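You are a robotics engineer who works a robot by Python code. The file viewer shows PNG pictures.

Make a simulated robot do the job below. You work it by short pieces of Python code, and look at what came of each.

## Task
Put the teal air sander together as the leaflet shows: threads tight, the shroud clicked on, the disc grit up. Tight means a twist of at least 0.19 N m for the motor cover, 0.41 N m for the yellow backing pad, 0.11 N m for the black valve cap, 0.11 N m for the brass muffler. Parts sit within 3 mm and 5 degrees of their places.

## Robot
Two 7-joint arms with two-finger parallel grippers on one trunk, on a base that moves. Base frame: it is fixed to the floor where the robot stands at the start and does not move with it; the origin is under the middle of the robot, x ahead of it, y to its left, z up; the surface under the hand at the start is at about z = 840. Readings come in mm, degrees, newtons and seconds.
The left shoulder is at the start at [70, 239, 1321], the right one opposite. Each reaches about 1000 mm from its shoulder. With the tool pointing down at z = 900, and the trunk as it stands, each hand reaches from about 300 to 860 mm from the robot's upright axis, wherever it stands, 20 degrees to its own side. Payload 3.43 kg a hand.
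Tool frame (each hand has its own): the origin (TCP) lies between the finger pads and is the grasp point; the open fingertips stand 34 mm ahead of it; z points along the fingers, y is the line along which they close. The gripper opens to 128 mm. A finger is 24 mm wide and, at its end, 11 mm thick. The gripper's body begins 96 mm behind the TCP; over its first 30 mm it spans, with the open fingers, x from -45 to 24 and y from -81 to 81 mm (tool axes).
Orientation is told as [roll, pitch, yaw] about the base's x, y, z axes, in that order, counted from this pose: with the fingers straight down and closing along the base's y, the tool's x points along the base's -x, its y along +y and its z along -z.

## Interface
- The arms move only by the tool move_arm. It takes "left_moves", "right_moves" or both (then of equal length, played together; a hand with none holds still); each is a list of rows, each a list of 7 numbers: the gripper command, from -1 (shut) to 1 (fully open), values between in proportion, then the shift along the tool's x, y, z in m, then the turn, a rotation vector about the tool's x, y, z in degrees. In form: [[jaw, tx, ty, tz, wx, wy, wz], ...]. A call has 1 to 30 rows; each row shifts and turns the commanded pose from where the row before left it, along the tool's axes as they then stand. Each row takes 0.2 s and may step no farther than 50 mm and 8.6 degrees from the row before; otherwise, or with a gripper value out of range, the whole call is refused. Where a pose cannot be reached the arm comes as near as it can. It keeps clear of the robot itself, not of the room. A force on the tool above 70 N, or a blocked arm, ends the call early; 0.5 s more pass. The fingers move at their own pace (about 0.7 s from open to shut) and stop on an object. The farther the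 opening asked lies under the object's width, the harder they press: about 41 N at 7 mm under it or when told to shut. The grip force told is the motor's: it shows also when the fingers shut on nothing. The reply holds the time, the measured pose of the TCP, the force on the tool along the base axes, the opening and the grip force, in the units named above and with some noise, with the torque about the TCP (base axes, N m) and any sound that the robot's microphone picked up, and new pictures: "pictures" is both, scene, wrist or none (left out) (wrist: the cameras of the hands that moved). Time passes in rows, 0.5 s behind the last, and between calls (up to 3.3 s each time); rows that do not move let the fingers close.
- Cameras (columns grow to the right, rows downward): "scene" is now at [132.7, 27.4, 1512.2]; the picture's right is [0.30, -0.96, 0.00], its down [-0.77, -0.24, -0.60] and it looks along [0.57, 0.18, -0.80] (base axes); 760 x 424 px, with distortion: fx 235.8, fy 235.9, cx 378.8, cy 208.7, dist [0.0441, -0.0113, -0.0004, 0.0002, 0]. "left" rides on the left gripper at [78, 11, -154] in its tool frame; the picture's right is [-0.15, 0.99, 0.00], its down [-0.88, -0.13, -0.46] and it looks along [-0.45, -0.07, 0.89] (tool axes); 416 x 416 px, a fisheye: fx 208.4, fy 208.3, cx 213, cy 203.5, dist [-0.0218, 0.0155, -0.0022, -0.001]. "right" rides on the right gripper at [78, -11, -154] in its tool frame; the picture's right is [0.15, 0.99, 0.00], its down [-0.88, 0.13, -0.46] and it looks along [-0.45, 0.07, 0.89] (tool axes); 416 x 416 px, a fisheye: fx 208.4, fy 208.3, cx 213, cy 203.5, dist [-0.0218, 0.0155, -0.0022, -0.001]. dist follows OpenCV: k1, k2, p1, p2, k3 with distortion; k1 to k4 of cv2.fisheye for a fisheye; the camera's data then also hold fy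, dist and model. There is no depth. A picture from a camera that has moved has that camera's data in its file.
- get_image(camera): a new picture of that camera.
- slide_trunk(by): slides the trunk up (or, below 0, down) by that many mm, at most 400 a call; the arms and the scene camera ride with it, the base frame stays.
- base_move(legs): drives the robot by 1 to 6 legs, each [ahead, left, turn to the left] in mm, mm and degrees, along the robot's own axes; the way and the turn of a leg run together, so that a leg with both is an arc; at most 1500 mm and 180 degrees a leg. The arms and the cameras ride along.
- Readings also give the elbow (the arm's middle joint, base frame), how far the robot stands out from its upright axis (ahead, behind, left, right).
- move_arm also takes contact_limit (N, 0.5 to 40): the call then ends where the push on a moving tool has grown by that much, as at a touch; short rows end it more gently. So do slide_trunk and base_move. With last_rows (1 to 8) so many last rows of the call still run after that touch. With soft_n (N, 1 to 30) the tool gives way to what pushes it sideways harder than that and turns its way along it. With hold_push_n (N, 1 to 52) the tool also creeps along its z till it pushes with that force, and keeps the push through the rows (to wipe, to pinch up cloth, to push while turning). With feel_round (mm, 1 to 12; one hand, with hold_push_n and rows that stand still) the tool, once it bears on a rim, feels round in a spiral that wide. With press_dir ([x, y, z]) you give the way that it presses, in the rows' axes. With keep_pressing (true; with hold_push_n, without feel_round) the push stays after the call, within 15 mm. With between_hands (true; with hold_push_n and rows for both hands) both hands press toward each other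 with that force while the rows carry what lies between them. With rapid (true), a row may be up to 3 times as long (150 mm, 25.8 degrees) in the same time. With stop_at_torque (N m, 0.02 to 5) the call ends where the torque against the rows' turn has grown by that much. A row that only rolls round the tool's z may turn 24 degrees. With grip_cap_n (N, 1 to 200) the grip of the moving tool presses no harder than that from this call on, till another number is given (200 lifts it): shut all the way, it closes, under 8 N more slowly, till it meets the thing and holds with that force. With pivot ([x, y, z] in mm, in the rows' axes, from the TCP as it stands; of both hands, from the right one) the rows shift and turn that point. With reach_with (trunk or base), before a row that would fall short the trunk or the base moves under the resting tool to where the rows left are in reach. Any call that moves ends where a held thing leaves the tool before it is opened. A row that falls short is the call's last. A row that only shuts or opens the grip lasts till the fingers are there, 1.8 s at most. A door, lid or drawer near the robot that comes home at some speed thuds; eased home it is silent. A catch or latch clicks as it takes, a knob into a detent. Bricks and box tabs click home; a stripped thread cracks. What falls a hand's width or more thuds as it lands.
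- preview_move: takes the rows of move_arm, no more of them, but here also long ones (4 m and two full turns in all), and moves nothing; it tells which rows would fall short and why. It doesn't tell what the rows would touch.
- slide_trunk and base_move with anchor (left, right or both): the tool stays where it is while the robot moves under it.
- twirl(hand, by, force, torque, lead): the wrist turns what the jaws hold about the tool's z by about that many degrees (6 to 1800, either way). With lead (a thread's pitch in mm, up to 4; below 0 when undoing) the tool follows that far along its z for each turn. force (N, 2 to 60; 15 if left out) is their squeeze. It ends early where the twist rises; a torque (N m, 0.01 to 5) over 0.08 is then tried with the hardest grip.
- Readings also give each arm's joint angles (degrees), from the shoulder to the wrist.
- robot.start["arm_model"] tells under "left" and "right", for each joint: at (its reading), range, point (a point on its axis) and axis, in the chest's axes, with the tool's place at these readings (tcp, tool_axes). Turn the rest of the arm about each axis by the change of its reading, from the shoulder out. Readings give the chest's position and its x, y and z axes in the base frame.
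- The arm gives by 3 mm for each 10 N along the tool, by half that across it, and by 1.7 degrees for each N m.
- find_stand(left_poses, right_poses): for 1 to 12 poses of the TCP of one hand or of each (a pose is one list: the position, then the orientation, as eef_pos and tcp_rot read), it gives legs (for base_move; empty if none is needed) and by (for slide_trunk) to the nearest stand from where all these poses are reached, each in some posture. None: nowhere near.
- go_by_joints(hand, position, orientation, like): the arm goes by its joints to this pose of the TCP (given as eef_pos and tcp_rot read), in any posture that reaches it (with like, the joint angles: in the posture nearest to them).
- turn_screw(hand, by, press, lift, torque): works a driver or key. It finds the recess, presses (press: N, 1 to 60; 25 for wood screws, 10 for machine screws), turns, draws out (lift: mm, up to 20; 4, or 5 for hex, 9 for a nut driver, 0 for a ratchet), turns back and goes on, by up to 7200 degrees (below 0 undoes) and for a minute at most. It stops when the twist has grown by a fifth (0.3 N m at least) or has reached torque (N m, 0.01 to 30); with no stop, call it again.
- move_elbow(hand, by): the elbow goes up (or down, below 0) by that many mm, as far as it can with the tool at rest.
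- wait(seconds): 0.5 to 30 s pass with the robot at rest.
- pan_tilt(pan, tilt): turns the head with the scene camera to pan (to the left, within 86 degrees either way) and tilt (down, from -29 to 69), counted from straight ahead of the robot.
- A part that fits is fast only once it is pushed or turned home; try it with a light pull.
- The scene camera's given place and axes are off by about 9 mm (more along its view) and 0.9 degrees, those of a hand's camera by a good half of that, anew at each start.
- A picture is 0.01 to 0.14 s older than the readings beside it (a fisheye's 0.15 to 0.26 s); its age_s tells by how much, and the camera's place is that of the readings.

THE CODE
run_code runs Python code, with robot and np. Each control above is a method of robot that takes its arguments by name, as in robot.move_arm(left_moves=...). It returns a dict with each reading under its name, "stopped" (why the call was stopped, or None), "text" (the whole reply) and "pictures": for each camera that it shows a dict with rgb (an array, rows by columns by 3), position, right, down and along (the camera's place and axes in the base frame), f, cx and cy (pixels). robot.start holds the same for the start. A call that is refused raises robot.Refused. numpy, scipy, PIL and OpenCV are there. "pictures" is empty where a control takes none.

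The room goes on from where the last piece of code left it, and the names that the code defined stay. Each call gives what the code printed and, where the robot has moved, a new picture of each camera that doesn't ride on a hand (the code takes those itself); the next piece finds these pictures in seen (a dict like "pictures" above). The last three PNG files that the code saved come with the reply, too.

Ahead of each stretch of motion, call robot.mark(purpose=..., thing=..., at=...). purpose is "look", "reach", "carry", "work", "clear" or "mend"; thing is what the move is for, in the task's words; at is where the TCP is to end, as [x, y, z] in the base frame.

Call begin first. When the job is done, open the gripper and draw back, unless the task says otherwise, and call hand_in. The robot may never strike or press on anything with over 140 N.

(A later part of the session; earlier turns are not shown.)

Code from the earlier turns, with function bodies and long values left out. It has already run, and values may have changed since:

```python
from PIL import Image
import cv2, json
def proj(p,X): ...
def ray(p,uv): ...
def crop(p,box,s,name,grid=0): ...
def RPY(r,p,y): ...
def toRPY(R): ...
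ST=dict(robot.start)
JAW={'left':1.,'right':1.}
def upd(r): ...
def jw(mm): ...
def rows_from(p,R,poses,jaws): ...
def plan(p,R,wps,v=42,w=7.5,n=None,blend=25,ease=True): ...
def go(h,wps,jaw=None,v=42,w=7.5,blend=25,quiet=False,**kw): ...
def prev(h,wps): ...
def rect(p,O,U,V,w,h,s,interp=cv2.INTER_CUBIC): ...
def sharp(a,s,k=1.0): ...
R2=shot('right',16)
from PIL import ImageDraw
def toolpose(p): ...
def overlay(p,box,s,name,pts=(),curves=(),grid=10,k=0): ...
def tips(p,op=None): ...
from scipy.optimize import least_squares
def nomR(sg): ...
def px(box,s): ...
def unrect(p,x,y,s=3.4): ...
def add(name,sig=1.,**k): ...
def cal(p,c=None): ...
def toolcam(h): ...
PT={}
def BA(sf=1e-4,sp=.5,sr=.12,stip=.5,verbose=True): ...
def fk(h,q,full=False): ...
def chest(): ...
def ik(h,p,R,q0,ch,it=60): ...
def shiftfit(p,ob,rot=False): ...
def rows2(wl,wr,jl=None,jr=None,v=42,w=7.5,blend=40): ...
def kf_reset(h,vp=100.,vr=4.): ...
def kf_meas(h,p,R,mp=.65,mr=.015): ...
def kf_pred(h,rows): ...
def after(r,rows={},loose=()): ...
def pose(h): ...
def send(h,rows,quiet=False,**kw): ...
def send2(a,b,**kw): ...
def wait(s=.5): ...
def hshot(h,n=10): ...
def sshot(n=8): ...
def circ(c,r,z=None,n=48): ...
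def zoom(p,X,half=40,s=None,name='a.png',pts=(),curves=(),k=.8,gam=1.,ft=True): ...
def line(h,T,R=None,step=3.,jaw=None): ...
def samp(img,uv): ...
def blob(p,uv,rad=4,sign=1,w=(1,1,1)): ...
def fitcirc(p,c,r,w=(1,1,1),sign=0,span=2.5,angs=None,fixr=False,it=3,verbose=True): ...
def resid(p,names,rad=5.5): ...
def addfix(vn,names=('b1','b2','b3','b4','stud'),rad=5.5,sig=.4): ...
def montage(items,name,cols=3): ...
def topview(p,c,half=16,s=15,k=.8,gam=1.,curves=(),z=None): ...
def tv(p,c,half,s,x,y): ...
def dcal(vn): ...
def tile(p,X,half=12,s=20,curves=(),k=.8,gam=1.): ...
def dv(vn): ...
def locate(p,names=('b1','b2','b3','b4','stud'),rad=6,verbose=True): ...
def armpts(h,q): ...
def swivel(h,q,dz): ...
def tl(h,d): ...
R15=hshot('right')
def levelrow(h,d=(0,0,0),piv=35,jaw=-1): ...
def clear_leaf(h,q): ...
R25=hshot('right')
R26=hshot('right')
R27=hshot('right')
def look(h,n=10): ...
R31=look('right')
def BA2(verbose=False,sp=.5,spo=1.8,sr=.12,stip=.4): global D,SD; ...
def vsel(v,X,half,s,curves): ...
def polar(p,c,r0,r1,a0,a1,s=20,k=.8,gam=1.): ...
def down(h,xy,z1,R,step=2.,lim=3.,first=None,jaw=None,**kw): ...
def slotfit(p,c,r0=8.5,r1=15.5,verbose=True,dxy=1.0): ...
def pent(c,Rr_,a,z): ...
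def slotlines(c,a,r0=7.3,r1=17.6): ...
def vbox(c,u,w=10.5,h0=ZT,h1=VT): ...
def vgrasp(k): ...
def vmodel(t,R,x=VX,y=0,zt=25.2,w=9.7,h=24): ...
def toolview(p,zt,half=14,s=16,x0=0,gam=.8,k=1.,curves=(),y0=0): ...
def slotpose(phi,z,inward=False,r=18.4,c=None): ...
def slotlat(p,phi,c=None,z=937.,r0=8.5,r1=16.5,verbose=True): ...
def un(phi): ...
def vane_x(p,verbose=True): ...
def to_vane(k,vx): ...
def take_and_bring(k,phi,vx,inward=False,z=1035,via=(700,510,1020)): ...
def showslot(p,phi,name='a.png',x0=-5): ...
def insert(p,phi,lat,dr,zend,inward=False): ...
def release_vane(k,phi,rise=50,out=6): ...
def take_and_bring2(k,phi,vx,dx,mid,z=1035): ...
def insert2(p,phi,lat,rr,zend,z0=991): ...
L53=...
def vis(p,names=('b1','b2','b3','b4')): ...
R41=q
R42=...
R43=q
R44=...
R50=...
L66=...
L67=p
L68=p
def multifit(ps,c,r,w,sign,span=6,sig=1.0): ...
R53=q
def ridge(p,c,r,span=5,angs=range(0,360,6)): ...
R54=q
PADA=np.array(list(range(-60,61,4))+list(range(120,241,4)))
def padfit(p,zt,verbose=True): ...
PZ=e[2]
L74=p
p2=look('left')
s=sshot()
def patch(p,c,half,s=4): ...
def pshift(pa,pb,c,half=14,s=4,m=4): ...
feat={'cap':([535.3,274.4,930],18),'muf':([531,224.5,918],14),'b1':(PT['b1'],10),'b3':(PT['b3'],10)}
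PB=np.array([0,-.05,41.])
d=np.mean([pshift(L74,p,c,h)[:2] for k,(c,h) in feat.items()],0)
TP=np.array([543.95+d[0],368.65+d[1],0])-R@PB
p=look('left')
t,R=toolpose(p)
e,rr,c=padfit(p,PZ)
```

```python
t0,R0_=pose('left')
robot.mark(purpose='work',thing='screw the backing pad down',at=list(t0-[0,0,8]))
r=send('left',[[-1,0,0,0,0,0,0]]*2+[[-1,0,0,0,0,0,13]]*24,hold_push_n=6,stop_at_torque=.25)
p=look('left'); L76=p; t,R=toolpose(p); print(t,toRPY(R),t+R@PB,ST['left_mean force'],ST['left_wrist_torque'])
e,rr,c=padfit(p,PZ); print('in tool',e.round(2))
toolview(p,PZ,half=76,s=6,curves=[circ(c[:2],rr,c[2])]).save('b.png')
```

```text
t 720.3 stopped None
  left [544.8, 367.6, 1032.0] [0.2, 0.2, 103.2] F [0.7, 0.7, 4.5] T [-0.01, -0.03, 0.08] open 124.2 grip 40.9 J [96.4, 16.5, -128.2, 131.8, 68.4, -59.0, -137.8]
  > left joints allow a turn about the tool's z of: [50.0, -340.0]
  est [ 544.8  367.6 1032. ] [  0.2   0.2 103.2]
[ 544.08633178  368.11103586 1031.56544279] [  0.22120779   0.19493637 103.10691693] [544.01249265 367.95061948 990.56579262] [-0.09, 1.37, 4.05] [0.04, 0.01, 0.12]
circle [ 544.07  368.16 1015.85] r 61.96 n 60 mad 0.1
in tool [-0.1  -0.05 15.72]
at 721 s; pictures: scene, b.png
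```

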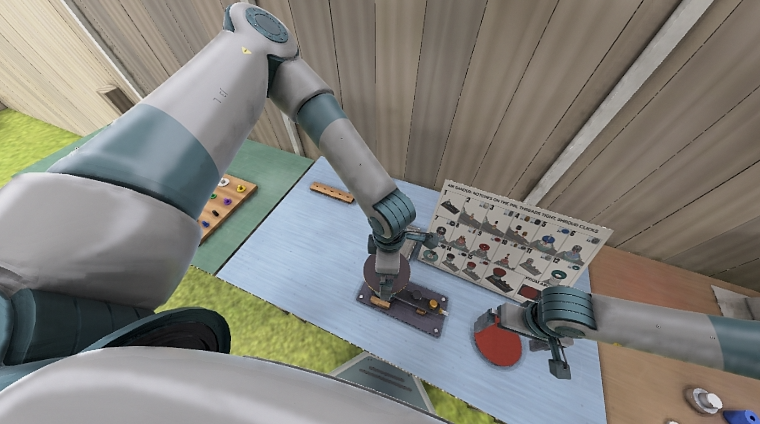

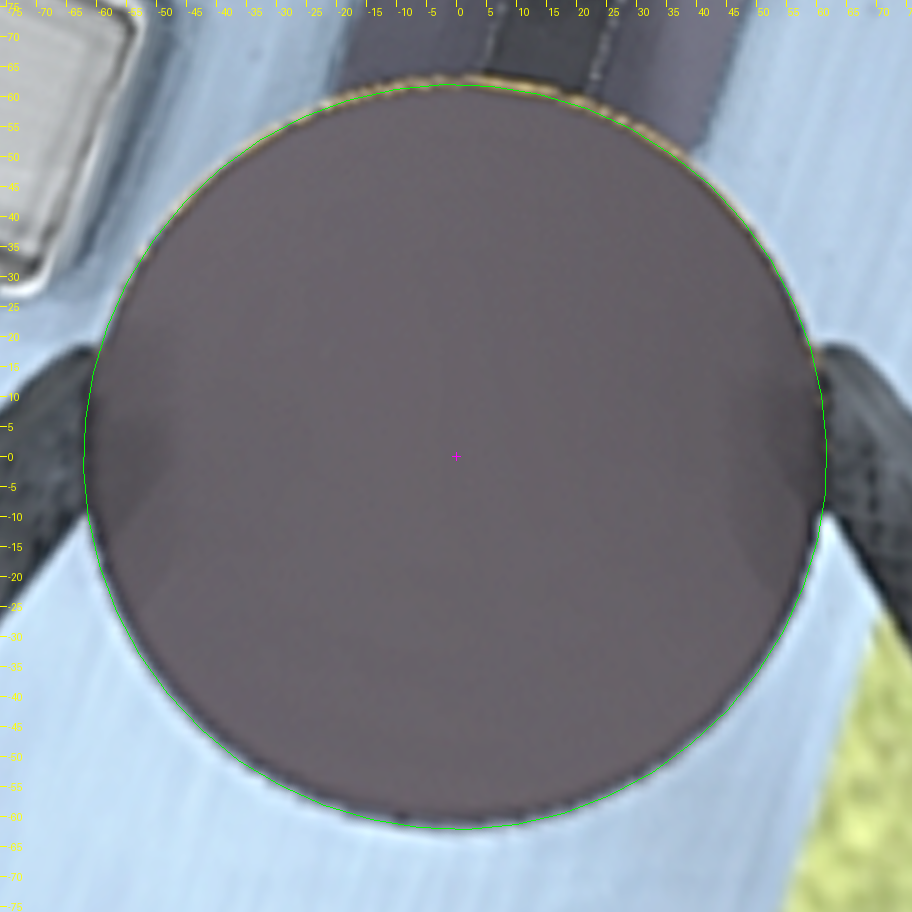

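```python
r=send('left',[[-1,0,0,-.0009,0,0,0]]*3+[[-1,0,0,0,0,0,0]]*4); print(ST['left_mean force'])
p=hshot('left'); t,R=toolpose(p); print(t+R@PB); print([pshift(L76,p,c,h).round(2) for k,(c,h) in feat.items() if k in('cap','muf')])
```

```text
t 722.3 stopped None
  left [544.8, 367.6, 1032.1] [0.2, 0.2, 102.9] F [0.1, 1.2, -1.7] T [-0.01, -0.02, 0.0] open 124.2 grip 41.0 J [96.4, 16.5, -128.2, 131.8, 68.4, -59.0, -138.0]
  > left joints allow a turn about the tool's z of: [40.0, -330.0]
  est [ 544.3  368.  1033.7] [  0.2   0.2 103.1]
[0.2, 0.99, -1.11]
[543.86806169 368.07516018 992.00924072]
[array([-0.21,  0.05,  0.94]), array([-0.22, -0.35,  0.94])]
at 722 s; pictures: scene
```

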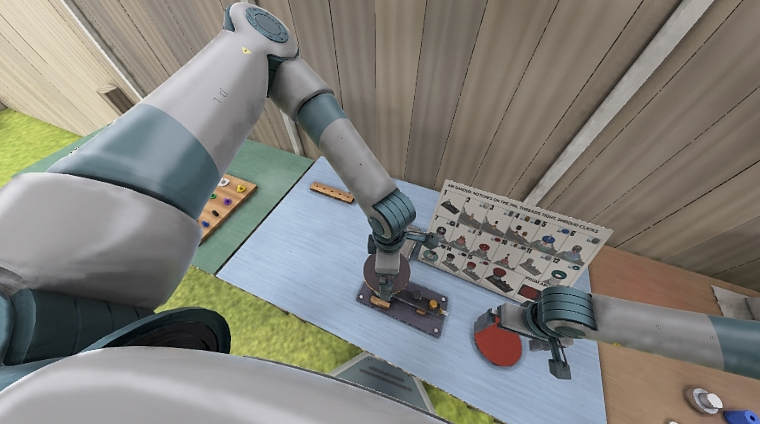

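```python
r=send('left',[[-1,0,0,-.0008,0,0,0]]*2+[[-1,0,0,0,0,0,0]]*4); print(ST['left_mean force'])
```

```text
t 723.6 stopped None
  left [544.8, 367.6, 1032.1] [0.2, 0.1, 102.9] F [-1.0, 0.5, -7.9] T [0.01, -0.03, -0.03] open 124.2 grip 41.0 J [96.4, 16.4, -128.2, 131.9, 68.4, -59.1, -137.9]
  > left joints allow a turn about the tool's z of: [40.0, -330.0]
  est [ 544.1  368.1 1034.1] [  0.2   0.2 103. ]
[-0.37, 0.47, -7.24]
at 724 s; pictures: scene
```

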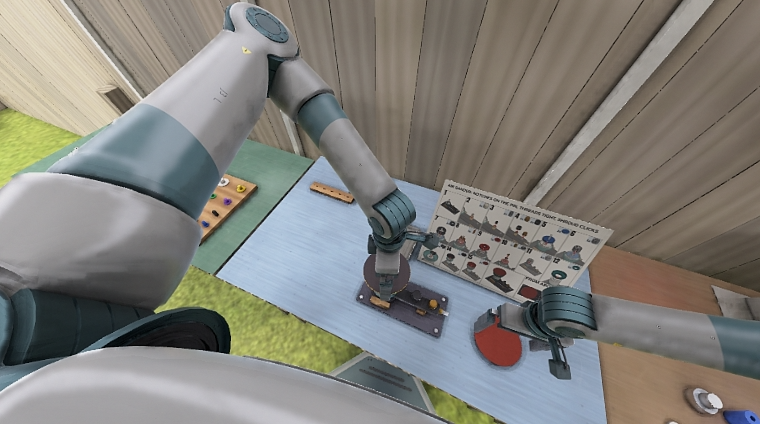

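```python
send('left',[[-1,0,0,.0017,0,0,0]],quiet=True)
r=after(robot.twirl(hand='left',by=1500,force=25,torque=.6,lead=1.5),loose=('left',)); JAW['left']=jw(ST['left_opening'])
print(r['text'])
p=look('left'); L77=p; t,R=toolpose(p); print(t,toRPY(R))
for z in(1007,1010,1013):
    c,rr=fitcirc(p,[544,368.5,z],62,w=(0,.3,1),sign=1,span=4,angs=PADA+toRPY(R)[2])
toolview(p,t[2]-1010,half=76,s=6).save('b.png')
```

```text
clock: 786.6
left_eef_pos: [545.7, 367.9, 1029.7]
left_tcp_rot: [-0.7, 0.7, 83.5]
left_ft_force: [-0.2, -0.5, 0.8]
left_mean force: [0.53, 0.17, -0.02]
left_wrist_torque: [0.01, 0.03, -0.02]
left_opening: 127.8
left_grasp_force: 0.1
left_joint angles: [90.5, 20.5, -121.5, 132.6, 66.7, -66.9, -159.5]
left_elbow: [647.1, 659.2, 1406.1]
right_eef_pos: [513.6, 29.7, 923.5]
right_tcp_rot: [0.2, -0.1, 0.2]
right_ft_force: [-0.2, -0.5, 0.2]
right_mean force: [0.08, -0.29, -0.02]
right_wrist_torque: [0.0, 0.01, 0.01]
right_opening: 128.0
right_grasp_force: 0.1
right_joint angles: [64.0, 55.3, -112.1, 132.0, -132.6, 70.5, -92.8]
right_elbow: [472.4, -278.8, 1294.9]
trunk travel left (down, up): [-905.0, 35.0]
robot x, y, heading: [164.4, 293.0, 0.5]
stands out: [563.0, 299.0, 444.0, 653.0]
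chest position: [171.0, 293.8, 1422.1]
chest axes: [[1.0, 0.0013, -0.0035], [-0.0013, 1.0, 0.0009], [0.0035, -0.0009, 1.0]]
head pan, tilt: [17.2, 53.2]
fingers rolled: 1100.0
strokes: 7
[ 544.64538234  368.45057001 1029.47705956] [-0.72238291  0.6965939  83.56458061]
circle [ 545.6   370.77 1007.  ] r 63.93 n 60 mad 0.14
circle [ 545.23  369.44 1010.  ] r 62.85 n 60 mad 0.14
circle [ 544.86  368.11 1013.  ] r 61.78 n 60 mad 0.14
at 787 s; pictures: scene, b.png
```

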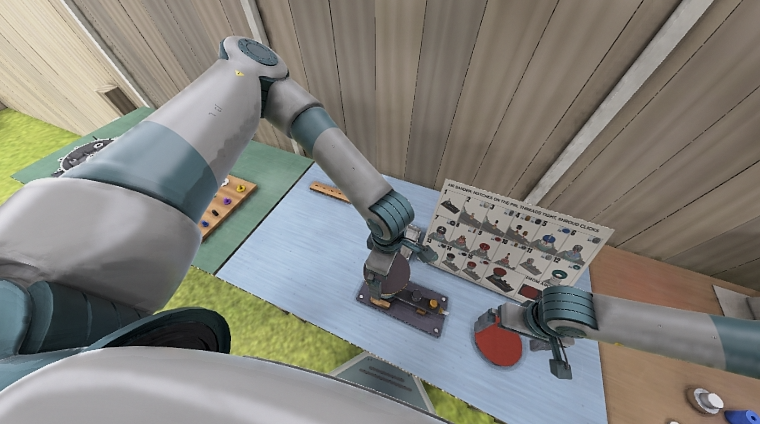

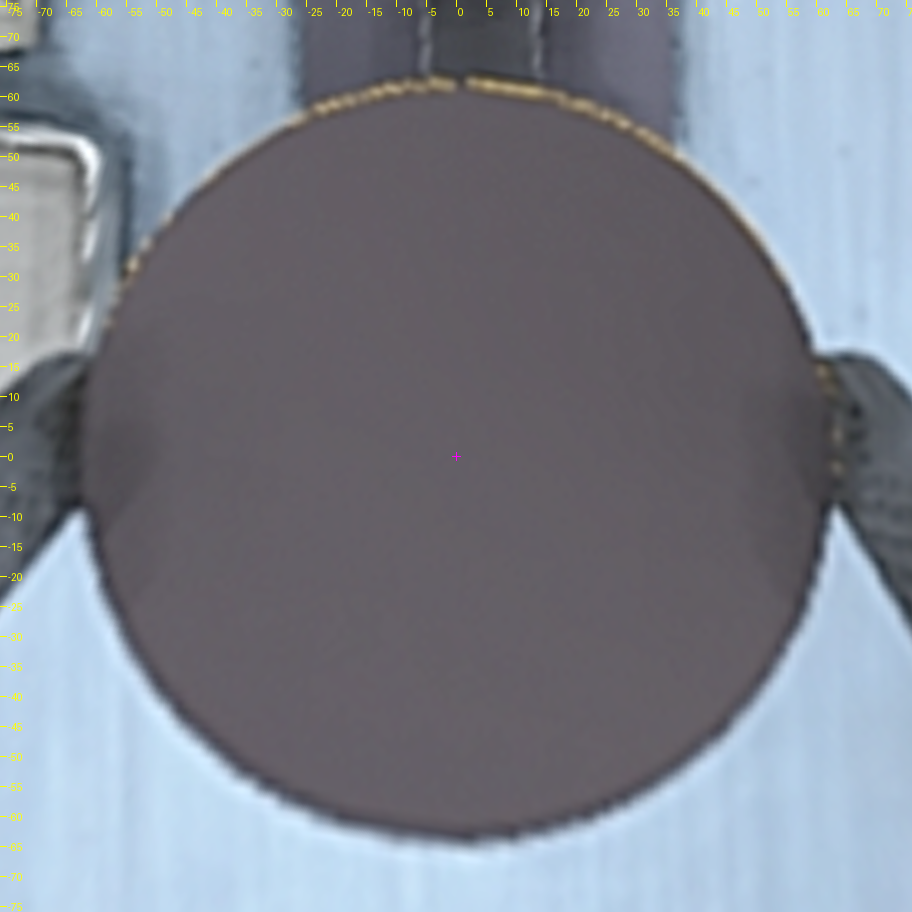

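```python
t,R=pose('left'); d=np.array([544.9,368.35,0])-(t+R@[0,0,17]); d[2]=0; print(d.round(2))
send('left',levelrow('left',d,piv=17,jaw=1),quiet=True)
r=after(robot.twirl(hand='left',by=1500,force=25,torque=.6,lead=1.25),loose=('left',)); JAW['left']=jw(ST['left_opening'])
print([l for l in r['text'].split('\n') if not l.startswith(('right','chest','head','stands','robot','trunk'))])
p=look('left'); L78=p; t,R=toolpose(p); print(t,toRPY(R))
for z in(1007,1010,1013):
    c,rr=fitcirc(p,[544,368.5,z],62,w=(0,.3,1),sign=1,span=4,angs=PADA+toRPY(R)[2])
```

```text
[0.06 0.13 0.  ]
['clock: 804.7', 'left_eef_pos: [543.9, 368.2, 1029.6]', 'left_tcp_rot: [-0.1, 0.4, -117.6]', 'left_ft_force: [-0.4, 0.4, 0.0]', 'left_mean force: [0.2, 0.12, -0.33]', 'left_wrist_torque: [0.0, 0.05, -0.01]', 'left_opening: 127.8', 'left_grasp_force: 0.0', 'left_joint angles: [70.8, 26.5, -98.9, 131.8, 65.5, -89.1, -10.8]', 'left_elbow: [607.9, 702.5, 1286.6]', 'fingers rolled: 8.0', 'strokes: 2', 'stopped: the twist at the wrist rose to the torque asked for']
[ 543.99509344  367.90293711 1029.15905994] [  -0.10794174    0.37580018 -117.64340934]
circle [ 543.33  367.01 1007.  ] r 63.86 n 55 mad 0.16
circle [ 544.12  368.14 1010.  ] r 62.78 n 55 mad 0.16
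circle [ 544.91  369.25 1013.  ] r 61.71 n 55 mad 0.16
at 805 s; pictures: scene
```

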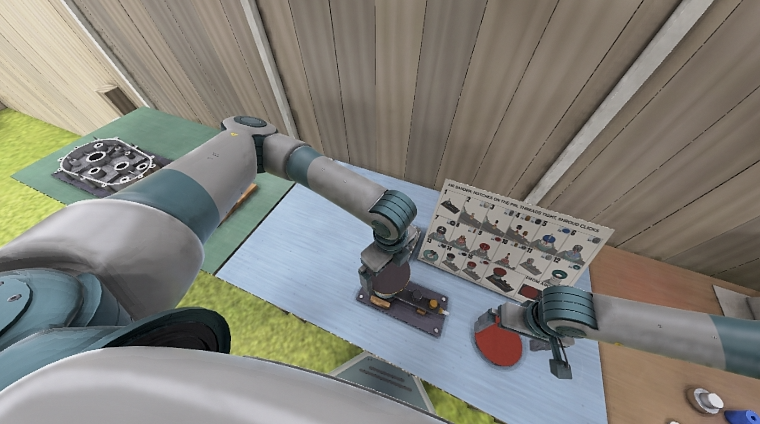

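```python
BL=np.array([681,297,840.]); BR=np.array([626,-120,840.]); TL=np.array([833,276,1106.])
ex=(BR-BL)/np.linalg.norm(BR-BL); up=(TL-BL); up-=ex*(up@ex); H=np.linalg.norm(up); up/=H; nrm=np.cross(ex,up); print(H,nrm)
cand=[]
for k,v in list(globals().items()):
    if isinstance(v,dict) and 'rgb' in v and v.get('hand') in('left','right'):
        q=cal(v); X=PT['l14']; uv=proj(q,X)[0]; d=np.linalg.norm(q['position']-X)
        if np.linalg.norm(uv-[213,203])<200 and uv[1]<285: cand.append((round(d),k,uv.round().tolist(),round(abs((q['position']-X)@nrm)/d,2)))
print(sorted(cand)[:20])
```

```text
307.08322832876394 [-0.85877717  0.11326797  0.49967202]
[(217, 'R2', [213.0, 62.0], np.float64(0.99)), (243, 'R31', [53.0, 137.0], np.float64(0.91)), (246, 'R30', [54.0, 140.0], np.float64(0.92)), (247, 'R29', [55.0, 139.0], np.float64(0.91)), (251, 'R15', [66.0, 93.0], np.float64(0.93)), (253, 'R12', [69.0, 92.0], np.float64(0.93)), (254, 'R14', [67.0, 93.0], np.float64(0.93)), (255, 'R13', [67.0, 92.0], np.float64(0.93)), (255, 'R25', [59.0, 142.0], np.float64(0.9)), (257, 'R24', [61.0, 141.0], np.float64(0.9)), (260, 'R23', [63.0, 139.0], np.float64(0.9)), (263, 'R11', [72.0, 92.0], np.float64(0.92)), (264, 'R26', [25.0, 229.0], np.float64(0.81)), (272, 'R28', [70.0, 134.0], np.float64(0.9)), (281, 'R22', [77.0, 135.0], np.float64(0.88)), (287, 'R10', [85.0, 94.0], np.float64(0.9)), (291, 'R33', [311.0, 264.0], np.float64(0.95)), (299, 'R41', [251.0, 265.0], np.float64(0.88)), (302, 'R17', [321.0, 254.0], np.float64(0.87)), (302, 'R50', [246.0, 259.0], np.float64(0.88))]
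at 805 s; pictures: none, as the robot has not moved
```

```python
def leaf(p,u0,v0,w,h,s=4,k=.8):
    q=cal(p); q['rgb']=sharp(p['rgb'],1.,k) if k else p['rgb']
    return Image.fromarray(rect(q,BL+ex*u0+up*(v0+h),ex,-up,w,h,s))
montage([leaf(R2,0,0,420,200,3.6),leaf(R31,0,0,420,110,3.6)],'a.png',cols=1)
montage([leaf(p,0,5,215,100,4) for p in(R2,R31,R15,R25)],'b.png',cols=2)
```

```text
at 805 s; pictures: a.png, b.png
```

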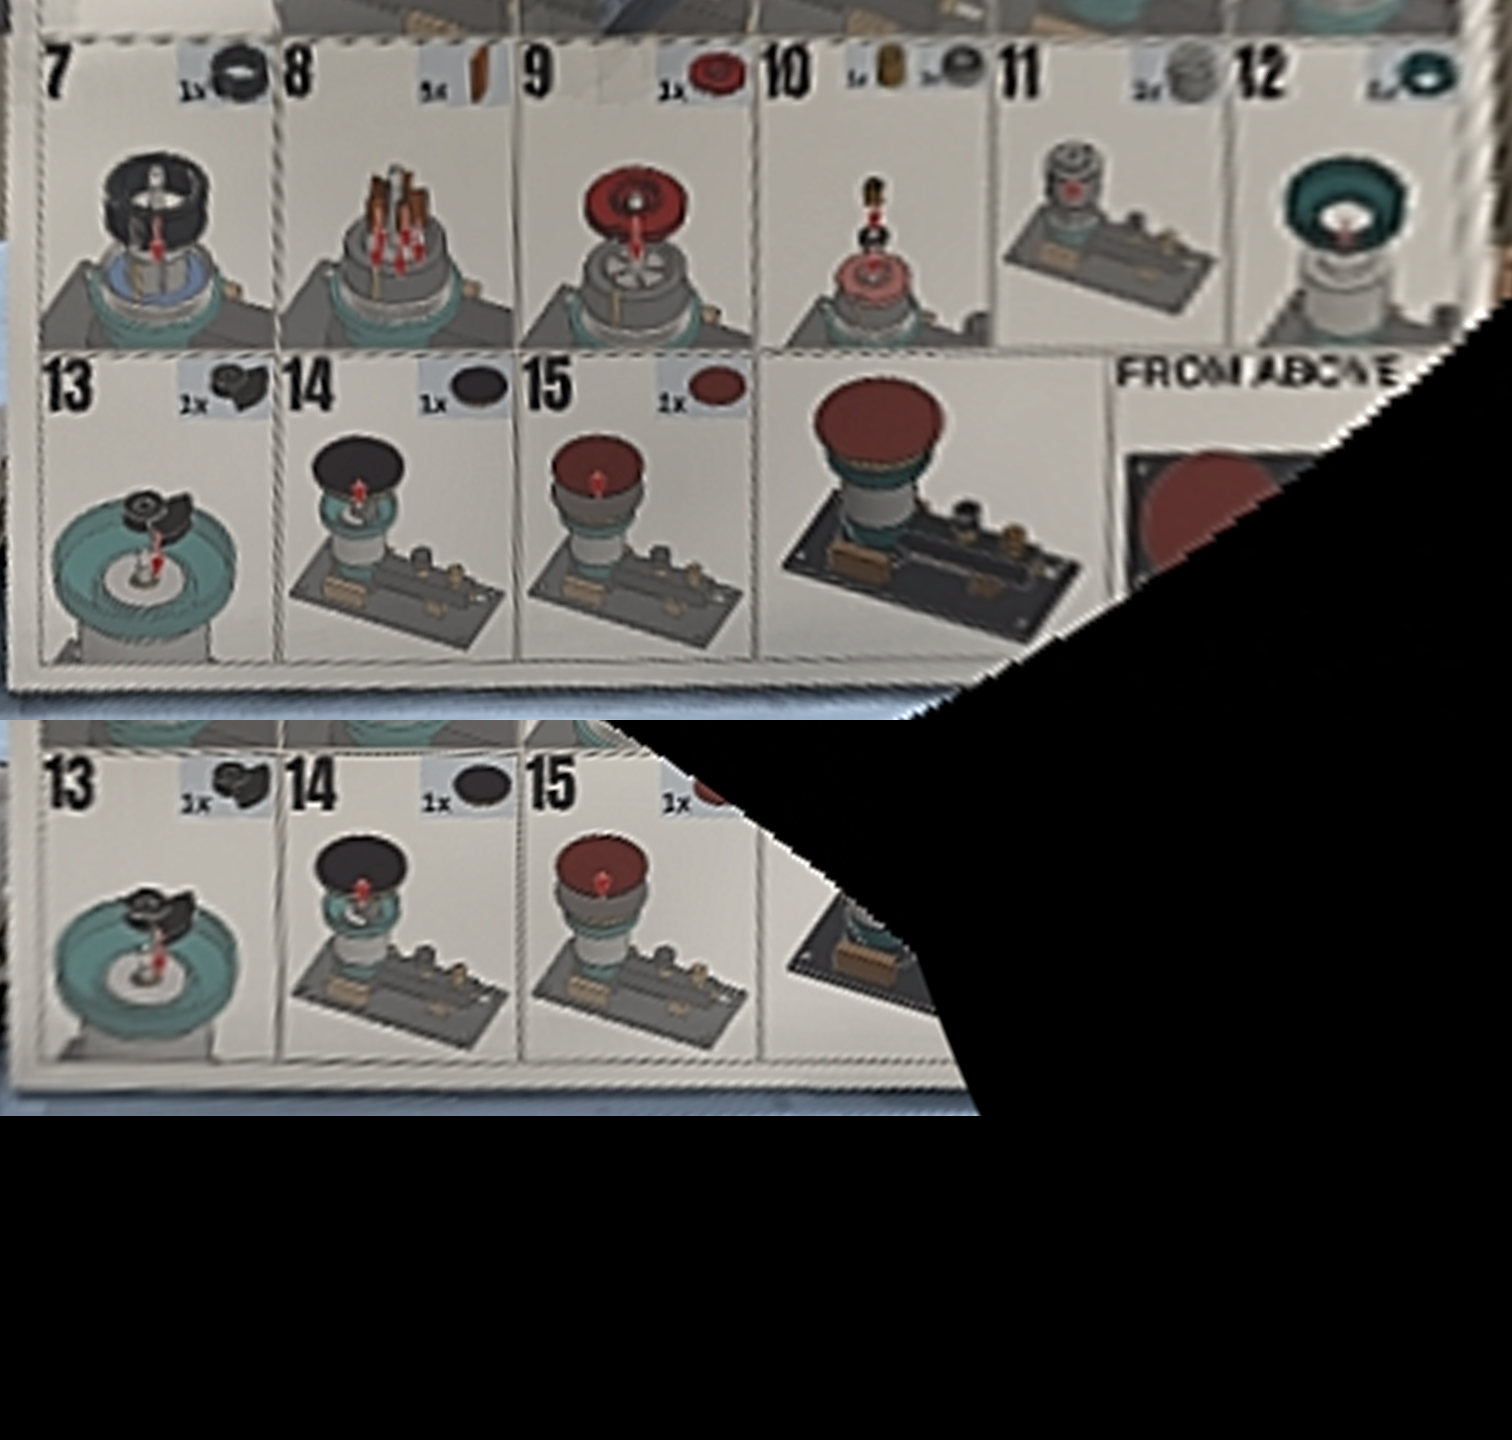

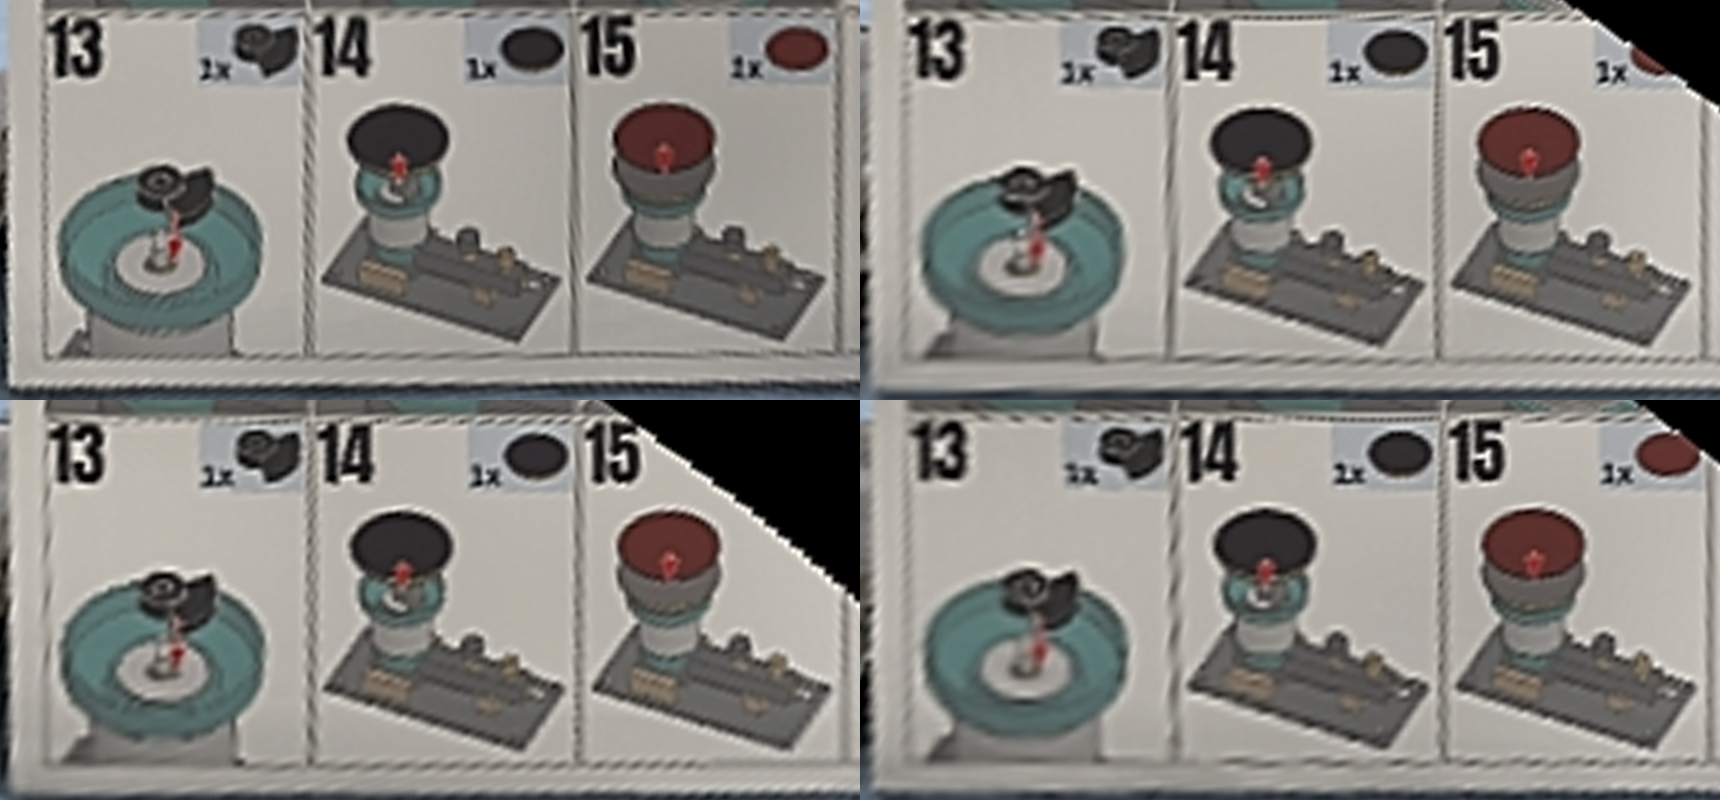

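```python
U0,V0,W,Hh,S=210,14,98,90,10
im=leaf(R2,U0,V0,W,Hh,S,k=.8); im=Image.fromarray(((np.array(im)/255.)**.7*255).astype(np.uint8)); LF16=im.copy()
d=ImageDraw.Draw(im)
for x in range(0,im.width,50): d.line([(x,0),(x,8)],fill=(255,255,0)); d.text((x+2,8),str(x),fill=(255,0,0))
for y in range(0,im.height,50): d.line([(0,y),(8,y)],fill=(255,255,0)); d.text((10,y-5),str(y),fill=(255,0,0))
im.save('a.png')
topview(R41,np.array([535,310,850.]),150,3,gam=.8).save('b.png')
topview(L53,np.array([535,310,850.]),150,3,gam=.8).save('c.png')
```

```text
at 805 s; pictures: a.png, b.png, c.png
```

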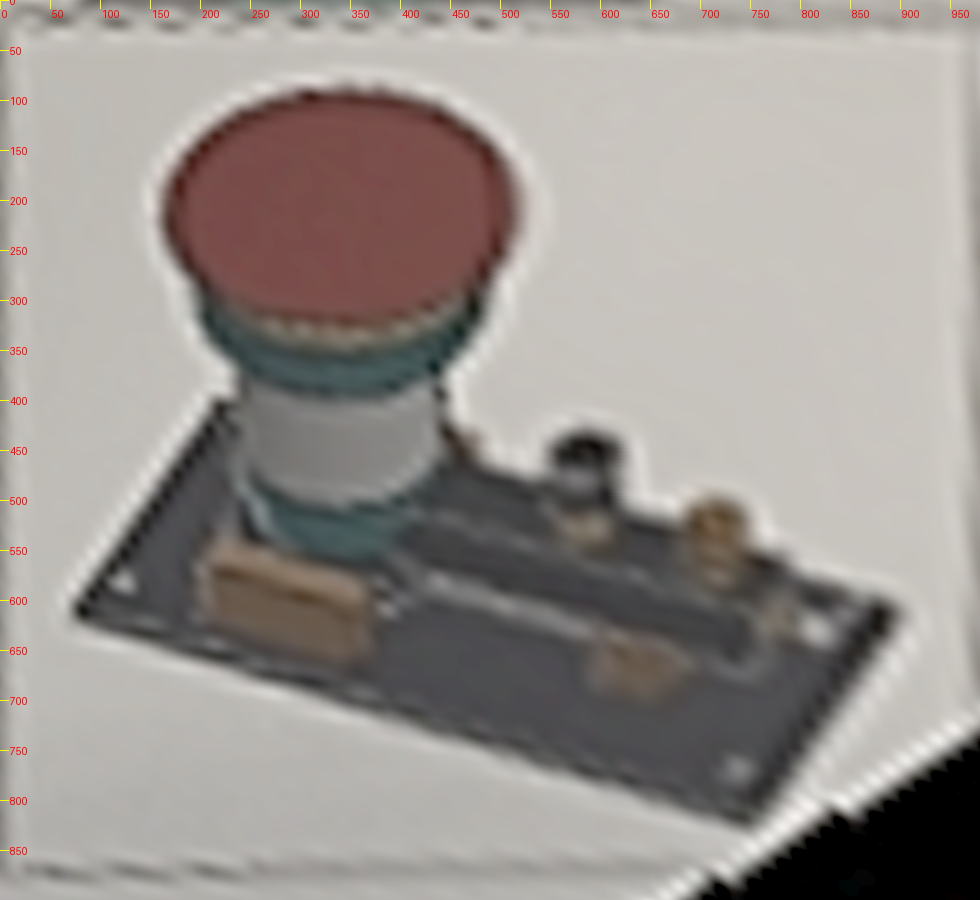

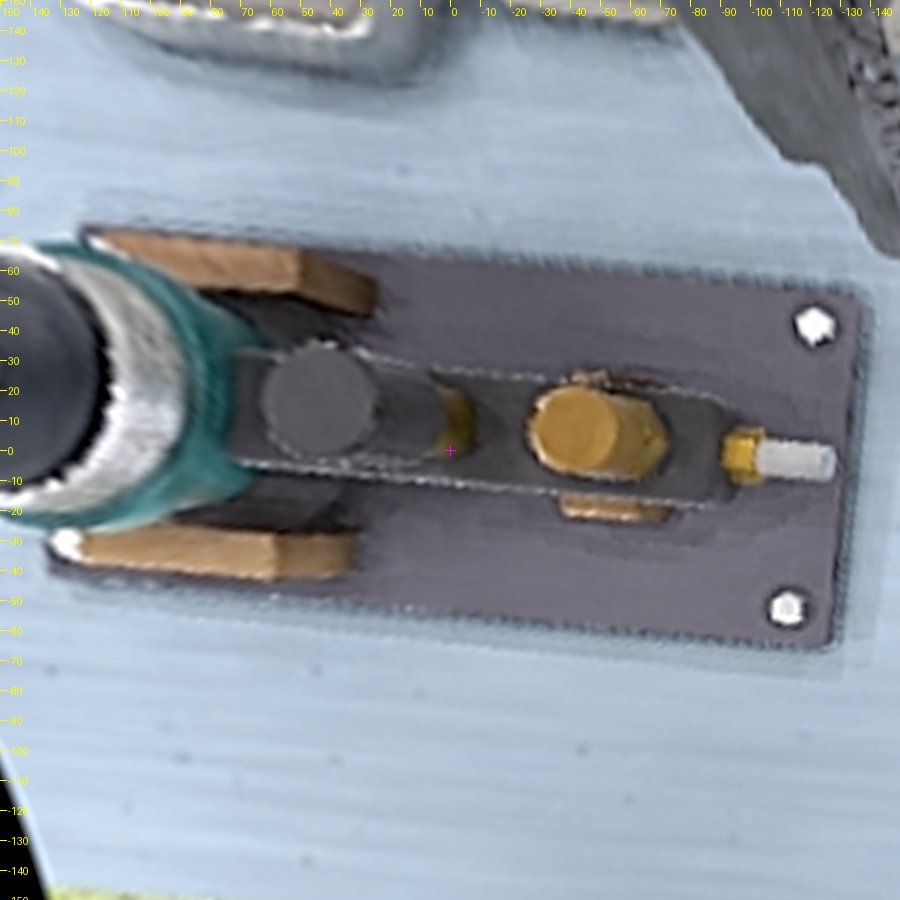

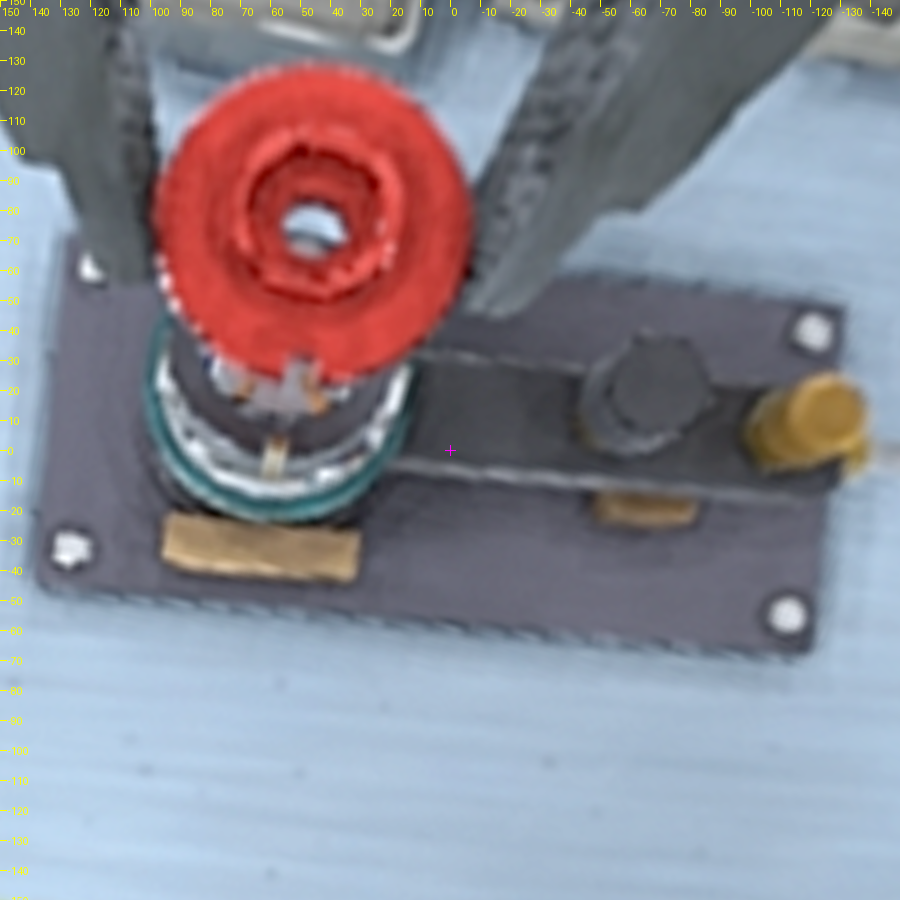

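```python
t,R=pose('left')
wps=[(t+[0,0,45],R),((575,470,1090),RPY(0,0,-140)),((600,590,1090),RPY(0,0,-175))]
r=prev('left',wps)
if 'every row' in r['text']:
    robot.mark(purpose='clear',thing='backing pad',at=[600,590,1090])
    rows=line('left',t+[0,0,21],R,step=7,jaw=1); p0=t+[0,0,21]; ps=plan(p0,R,wps,blend=18); rows+=rows_from(p0,R,ps,[1]*len(ps))
    r=send('left',rows)
p=look('left'); L79=p; Image.fromarray(p['rgb']).resize((832,832),Image.BICUBIC).save('a.png')
kf_reset('right'); q=look('right'); R62=q; t,R=toolpose(q); print(t,toRPY(R))
c,rr=fitcirc(q,[513.4,30.8,855.7],62.2,w=(-1,.5,.5),sign=1,span=3); print('in tool',(R.T@(c-t)).round(2))
toolview(q,t[2]-855.7,half=88,s=5,curves=[circ(c[:2],rr,855.7)]).save('b.png')
x=multifit([R41,R42,R43,R26,R27,R44,R50,R53,R54,R62],[513,31,855.7],62.2,(-1,.5,.5),1)
```

```text
every row is in reach
t 809.0 stopped None
  left [601.3, 592.5, 1087.9] [0.6, 0.2, -174.8] F [-0.3, -0.4, 0.3] T [0.02, -0.03, 0.03] open 127.8 grip 0.0 J [83.3, 61.8, -100.2, 132.3, 76.5, -79.7, -102.9]
  > left joints allow a turn about the tool's z of: [70.0, -280.0]
  est [ 601.1  592.  1088.3] [   0.4    0.1 -174.9]
[514.13506735  31.65936805 923.71710744] [ 0.09785466 -0.0191649   0.26842859]
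circle [513.69  31.91 855.7 ] r 62.24 n 60 mad 0.1
in tool [ 0.47  0.13 68.02]
[513.31  31.11 855.92  62.15] [ 1.  -0.   0.2 -0.3 -0.1 -1.  -1.1  0.3 -1.2 -0.3  0.5 -0.  -0.1  0.   0.1  0.1 -0.5  0.2  0.3  0.7] 0.23
at 810 s; pictures: scene, a.png, b.png
```

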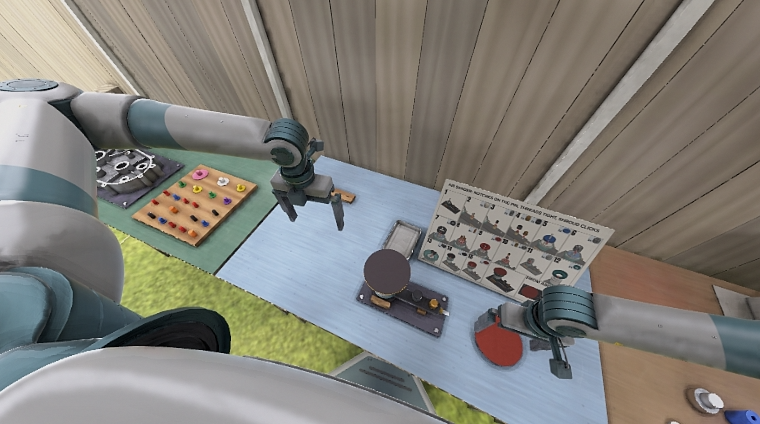

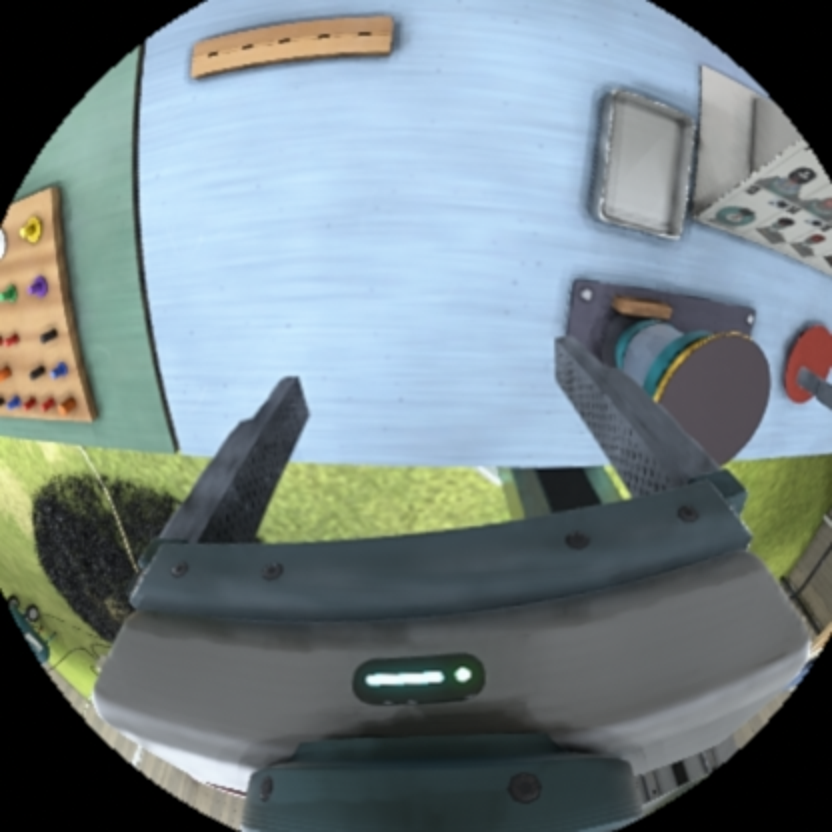

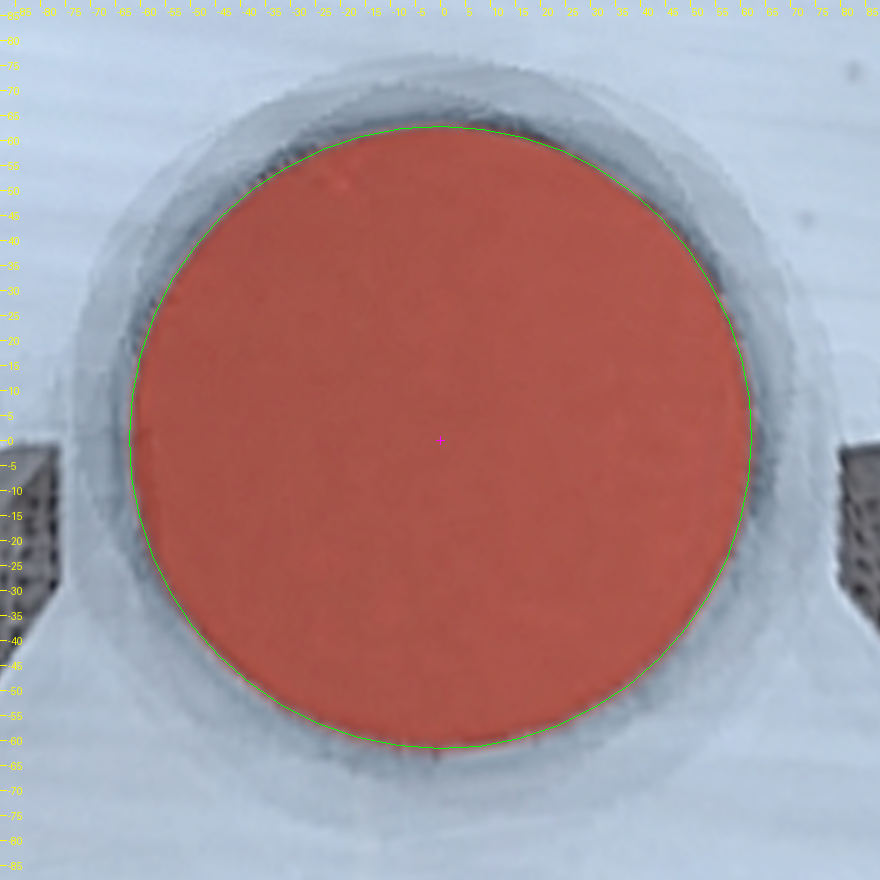

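```python
C=np.array([513.7,31.9]); Rk=RPY(0,0,0)
robot.mark(purpose='reach',thing='sanding disc',at=[*C,885.3])
r=go('right',[((*C,894),Rk)],v=12,quiet=True); kf_reset('right'); q=look('right',8); t,R=toolpose(q); print(t,toRPY(R))
c,rr=fitcirc(q,[*C,855.7],62.2,w=(-1,.5,.5),sign=1,span=3); print('in tool',(R.T@(c-t)).round(2))
zd=855.7-(62.5-rr)/62.5*(cal(q)['position'][2]-855.7); print('top if r=62.5',zd)
c,rr=fitcirc(q,[*C,855.3],62.2,w=(-1,.5,.5),sign=1,span=3)
r=down('right',c[:2],885.3,Rk,step=2,lim=2,first=t[2]-.5); kf_reset('right')
q=look('right'); R63=q; t,R=toolpose(q); print(t,toRPY(R),ST['right_mean force'])
c,rr=fitcirc(q,[*C,855.3],62.2,w=(-1,.5,.5),sign=1,span=3); print('in tool',(R.T@(c-t)).round(2))
toolview(q,t[2]-855.3,half=80,s=5.5,curves=[circ(c[:2],rr,855.3)]).save('b.png')
```

```text
[512.19649411  30.89919896 894.07627334] [ 0.11697276 -0.02282775  0.25944513]
circle [512.85  31.22 855.7 ] r 62.25 n 60 mad 0.1
in tool [-0.64  0.24 38.38]
top if r=62.5 854.9866538300915
circle [513.02  31.24 855.3 ] r 62.39 n 60 mad 0.09
t 813.5 stopped None
  right [515.3, 31.8, 886.0] [0.0, -0.1, -0.1] F [0.2, 0.1, 0.0] T [0.03, 0.0, 0.01] open 128.0 grip 0.1 J [60.2, 53.4, -112.5, 127.0, -135.5, 67.5, -92.8]
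  > right joints allow a turn about the tool's z of: [330.0, -100.0]
  est [513.8  31.4 885.6] [-0. -0. -0.]
[515.173412    31.62125179 885.68882119] [ 0.05000271 -0.03402666 -0.13372074] [0.04, -0.02, 0.39]
circle [514.31  31.09 855.3 ] r 62.63 n 60 mad 0.1
in tool [ 0.88 -0.56 30.39]
at 814 s; pictures: scene, b.png
```

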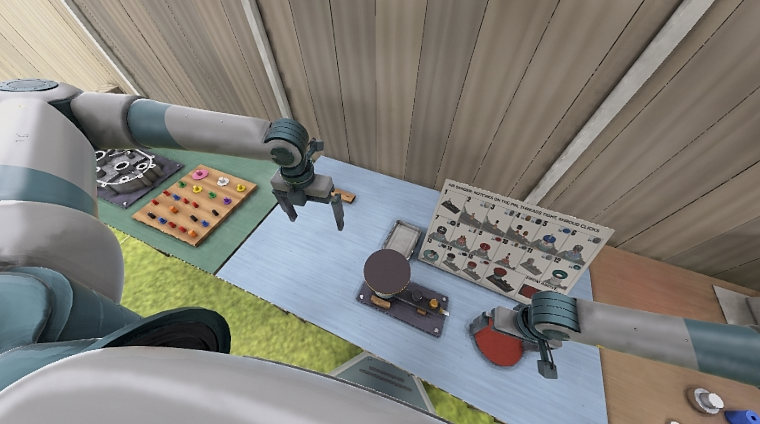

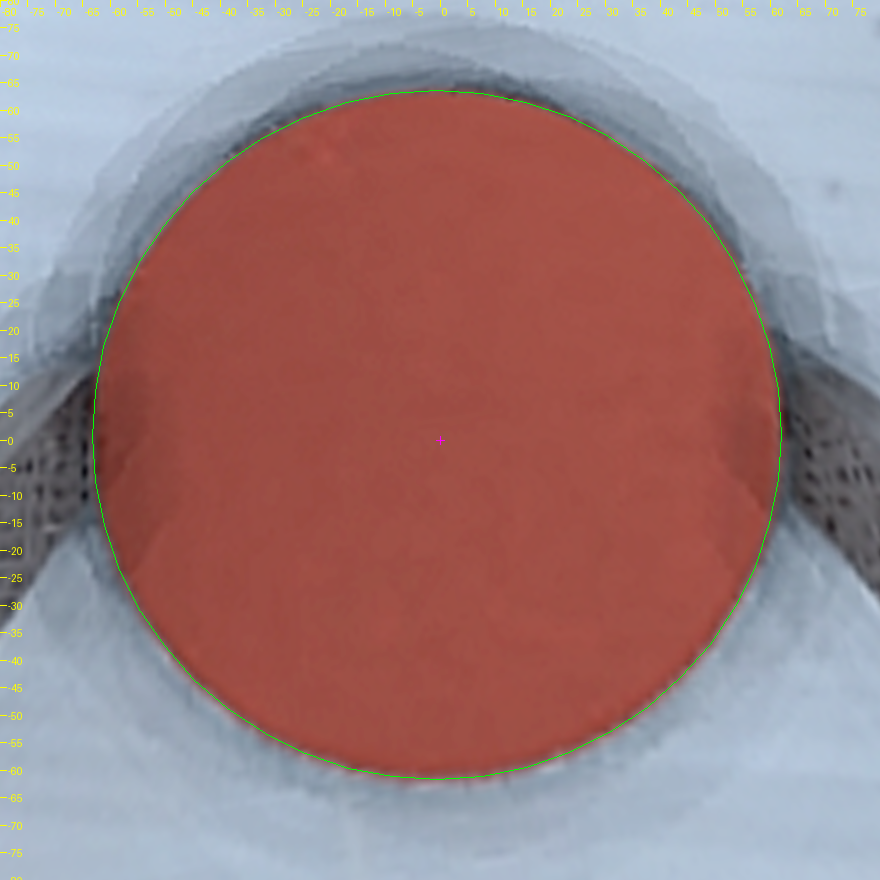

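```python
r=send('right',[[-1,0,0,0,0,0,0]],grip_cap_n=12)
t,R=pose('right')
robot.mark(purpose='carry',thing='sanding disc onto the backing pad',at=[544.5,369,1046])
if ST['right_opening']>118:
    r=go('right',[(t+[0,0,22],R)],v=10); kf_reset('right')
q=look('right'); R64=q; t,R=toolpose(q); print(t,toRPY(R),ST['right_mean force'])
def discpose(p,z0=30.2,r=62.5,w=(-1,.5,.5),span=7):
    """centre and tilt of the held disc in the tool frame"""
    t,R=toolpose(p); q=cal(p); A=np.radians(np.arange(0,360,4.)); dirs=np.c_[np.cos(A),np.sin(A),0*A]; ts=np.arange(-span,span,.1)
    X=t+(np.array([0,0,z0])+dirs[:,None,:]*(r+ts)[None,:,None])@R.T; uv=proj(q,X.reshape(-1,3)); v=samp(p['rgb'],uv).reshape(len(A),len(ts),3)
    g=np.gradient(v,axis=1)@np.array(w,float); i=g.argmax(1); U=uv.reshape(len(A),len(ts),2)[np.arange(len(A)),i]
    V=ray(q,U)@R; O=R.T@(q['position']-t)
    def f(x):
        n=np.array([x[3],x[4],1.]); lam=((x[:3]-O)@n)/(V@n); return np.linalg.norm(O+V*lam[:,None]-x[:3],axis=1)-r
    s=least_squares(lambda x:np.r_[f(x),x[4]*30],[0,0,z0,0,0],loss='soft_l1',f_scale=.3); print('disc',s.x[:3].round(2),'tilt',np.degrees(s.x[3:]).round(1),np.median(np.abs(s.fun)).round(2)); return s.x
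discpose(R63); x=discpose(q)
Image.fromarray(q['rgb']).resize((832,832),Image.BICUBIC).save('a.png')
```

```text
t 814.9 stopped None
  right [515.5, 31.5, 886.0] [0.0, 0.0, -0.1] F [0.1, 0.1, 1.8] T [-0.05, -0.05, -0.05] open 122.2 grip 10.7 J [60.3, 53.4, -112.5, 126.9, -135.4, 67.5, -92.9]
  > right joints allow a turn about the tool's z of: [330.0, -100.0]
  est [515.3  31.6 885.8] [ 0.  -0.  -0.1]
t 816.1 stopped None
  right [515.1, 30.5, 907.4] [0.0, 0.0, -0.1] F [-0.1, -0.3, 0.6] T [0.03, 0.01, 0.03] open 122.2 grip 10.7 J [62.0, 54.7, -111.8, 129.8, -133.6, 69.3, -93.0]
  > right joints allow a turn about the tool's z of: [320.0, -100.0]
  est [515.2  31.3 907.7] [ 0.  -0.  -0.1]
[514.87808576  30.45693135 907.12140322] [ 0.06793164  0.06818567 -0.10619501] [0.01, 0.25, -0.2]
disc [ 1.07 -0.44 30.11] tilt [-0.2 -0.3] 0.08
disc [ 0.77  0.41 30.52] tilt [-0.3 -0.1] 0.07
at 817 s; pictures: scene, a.png
```

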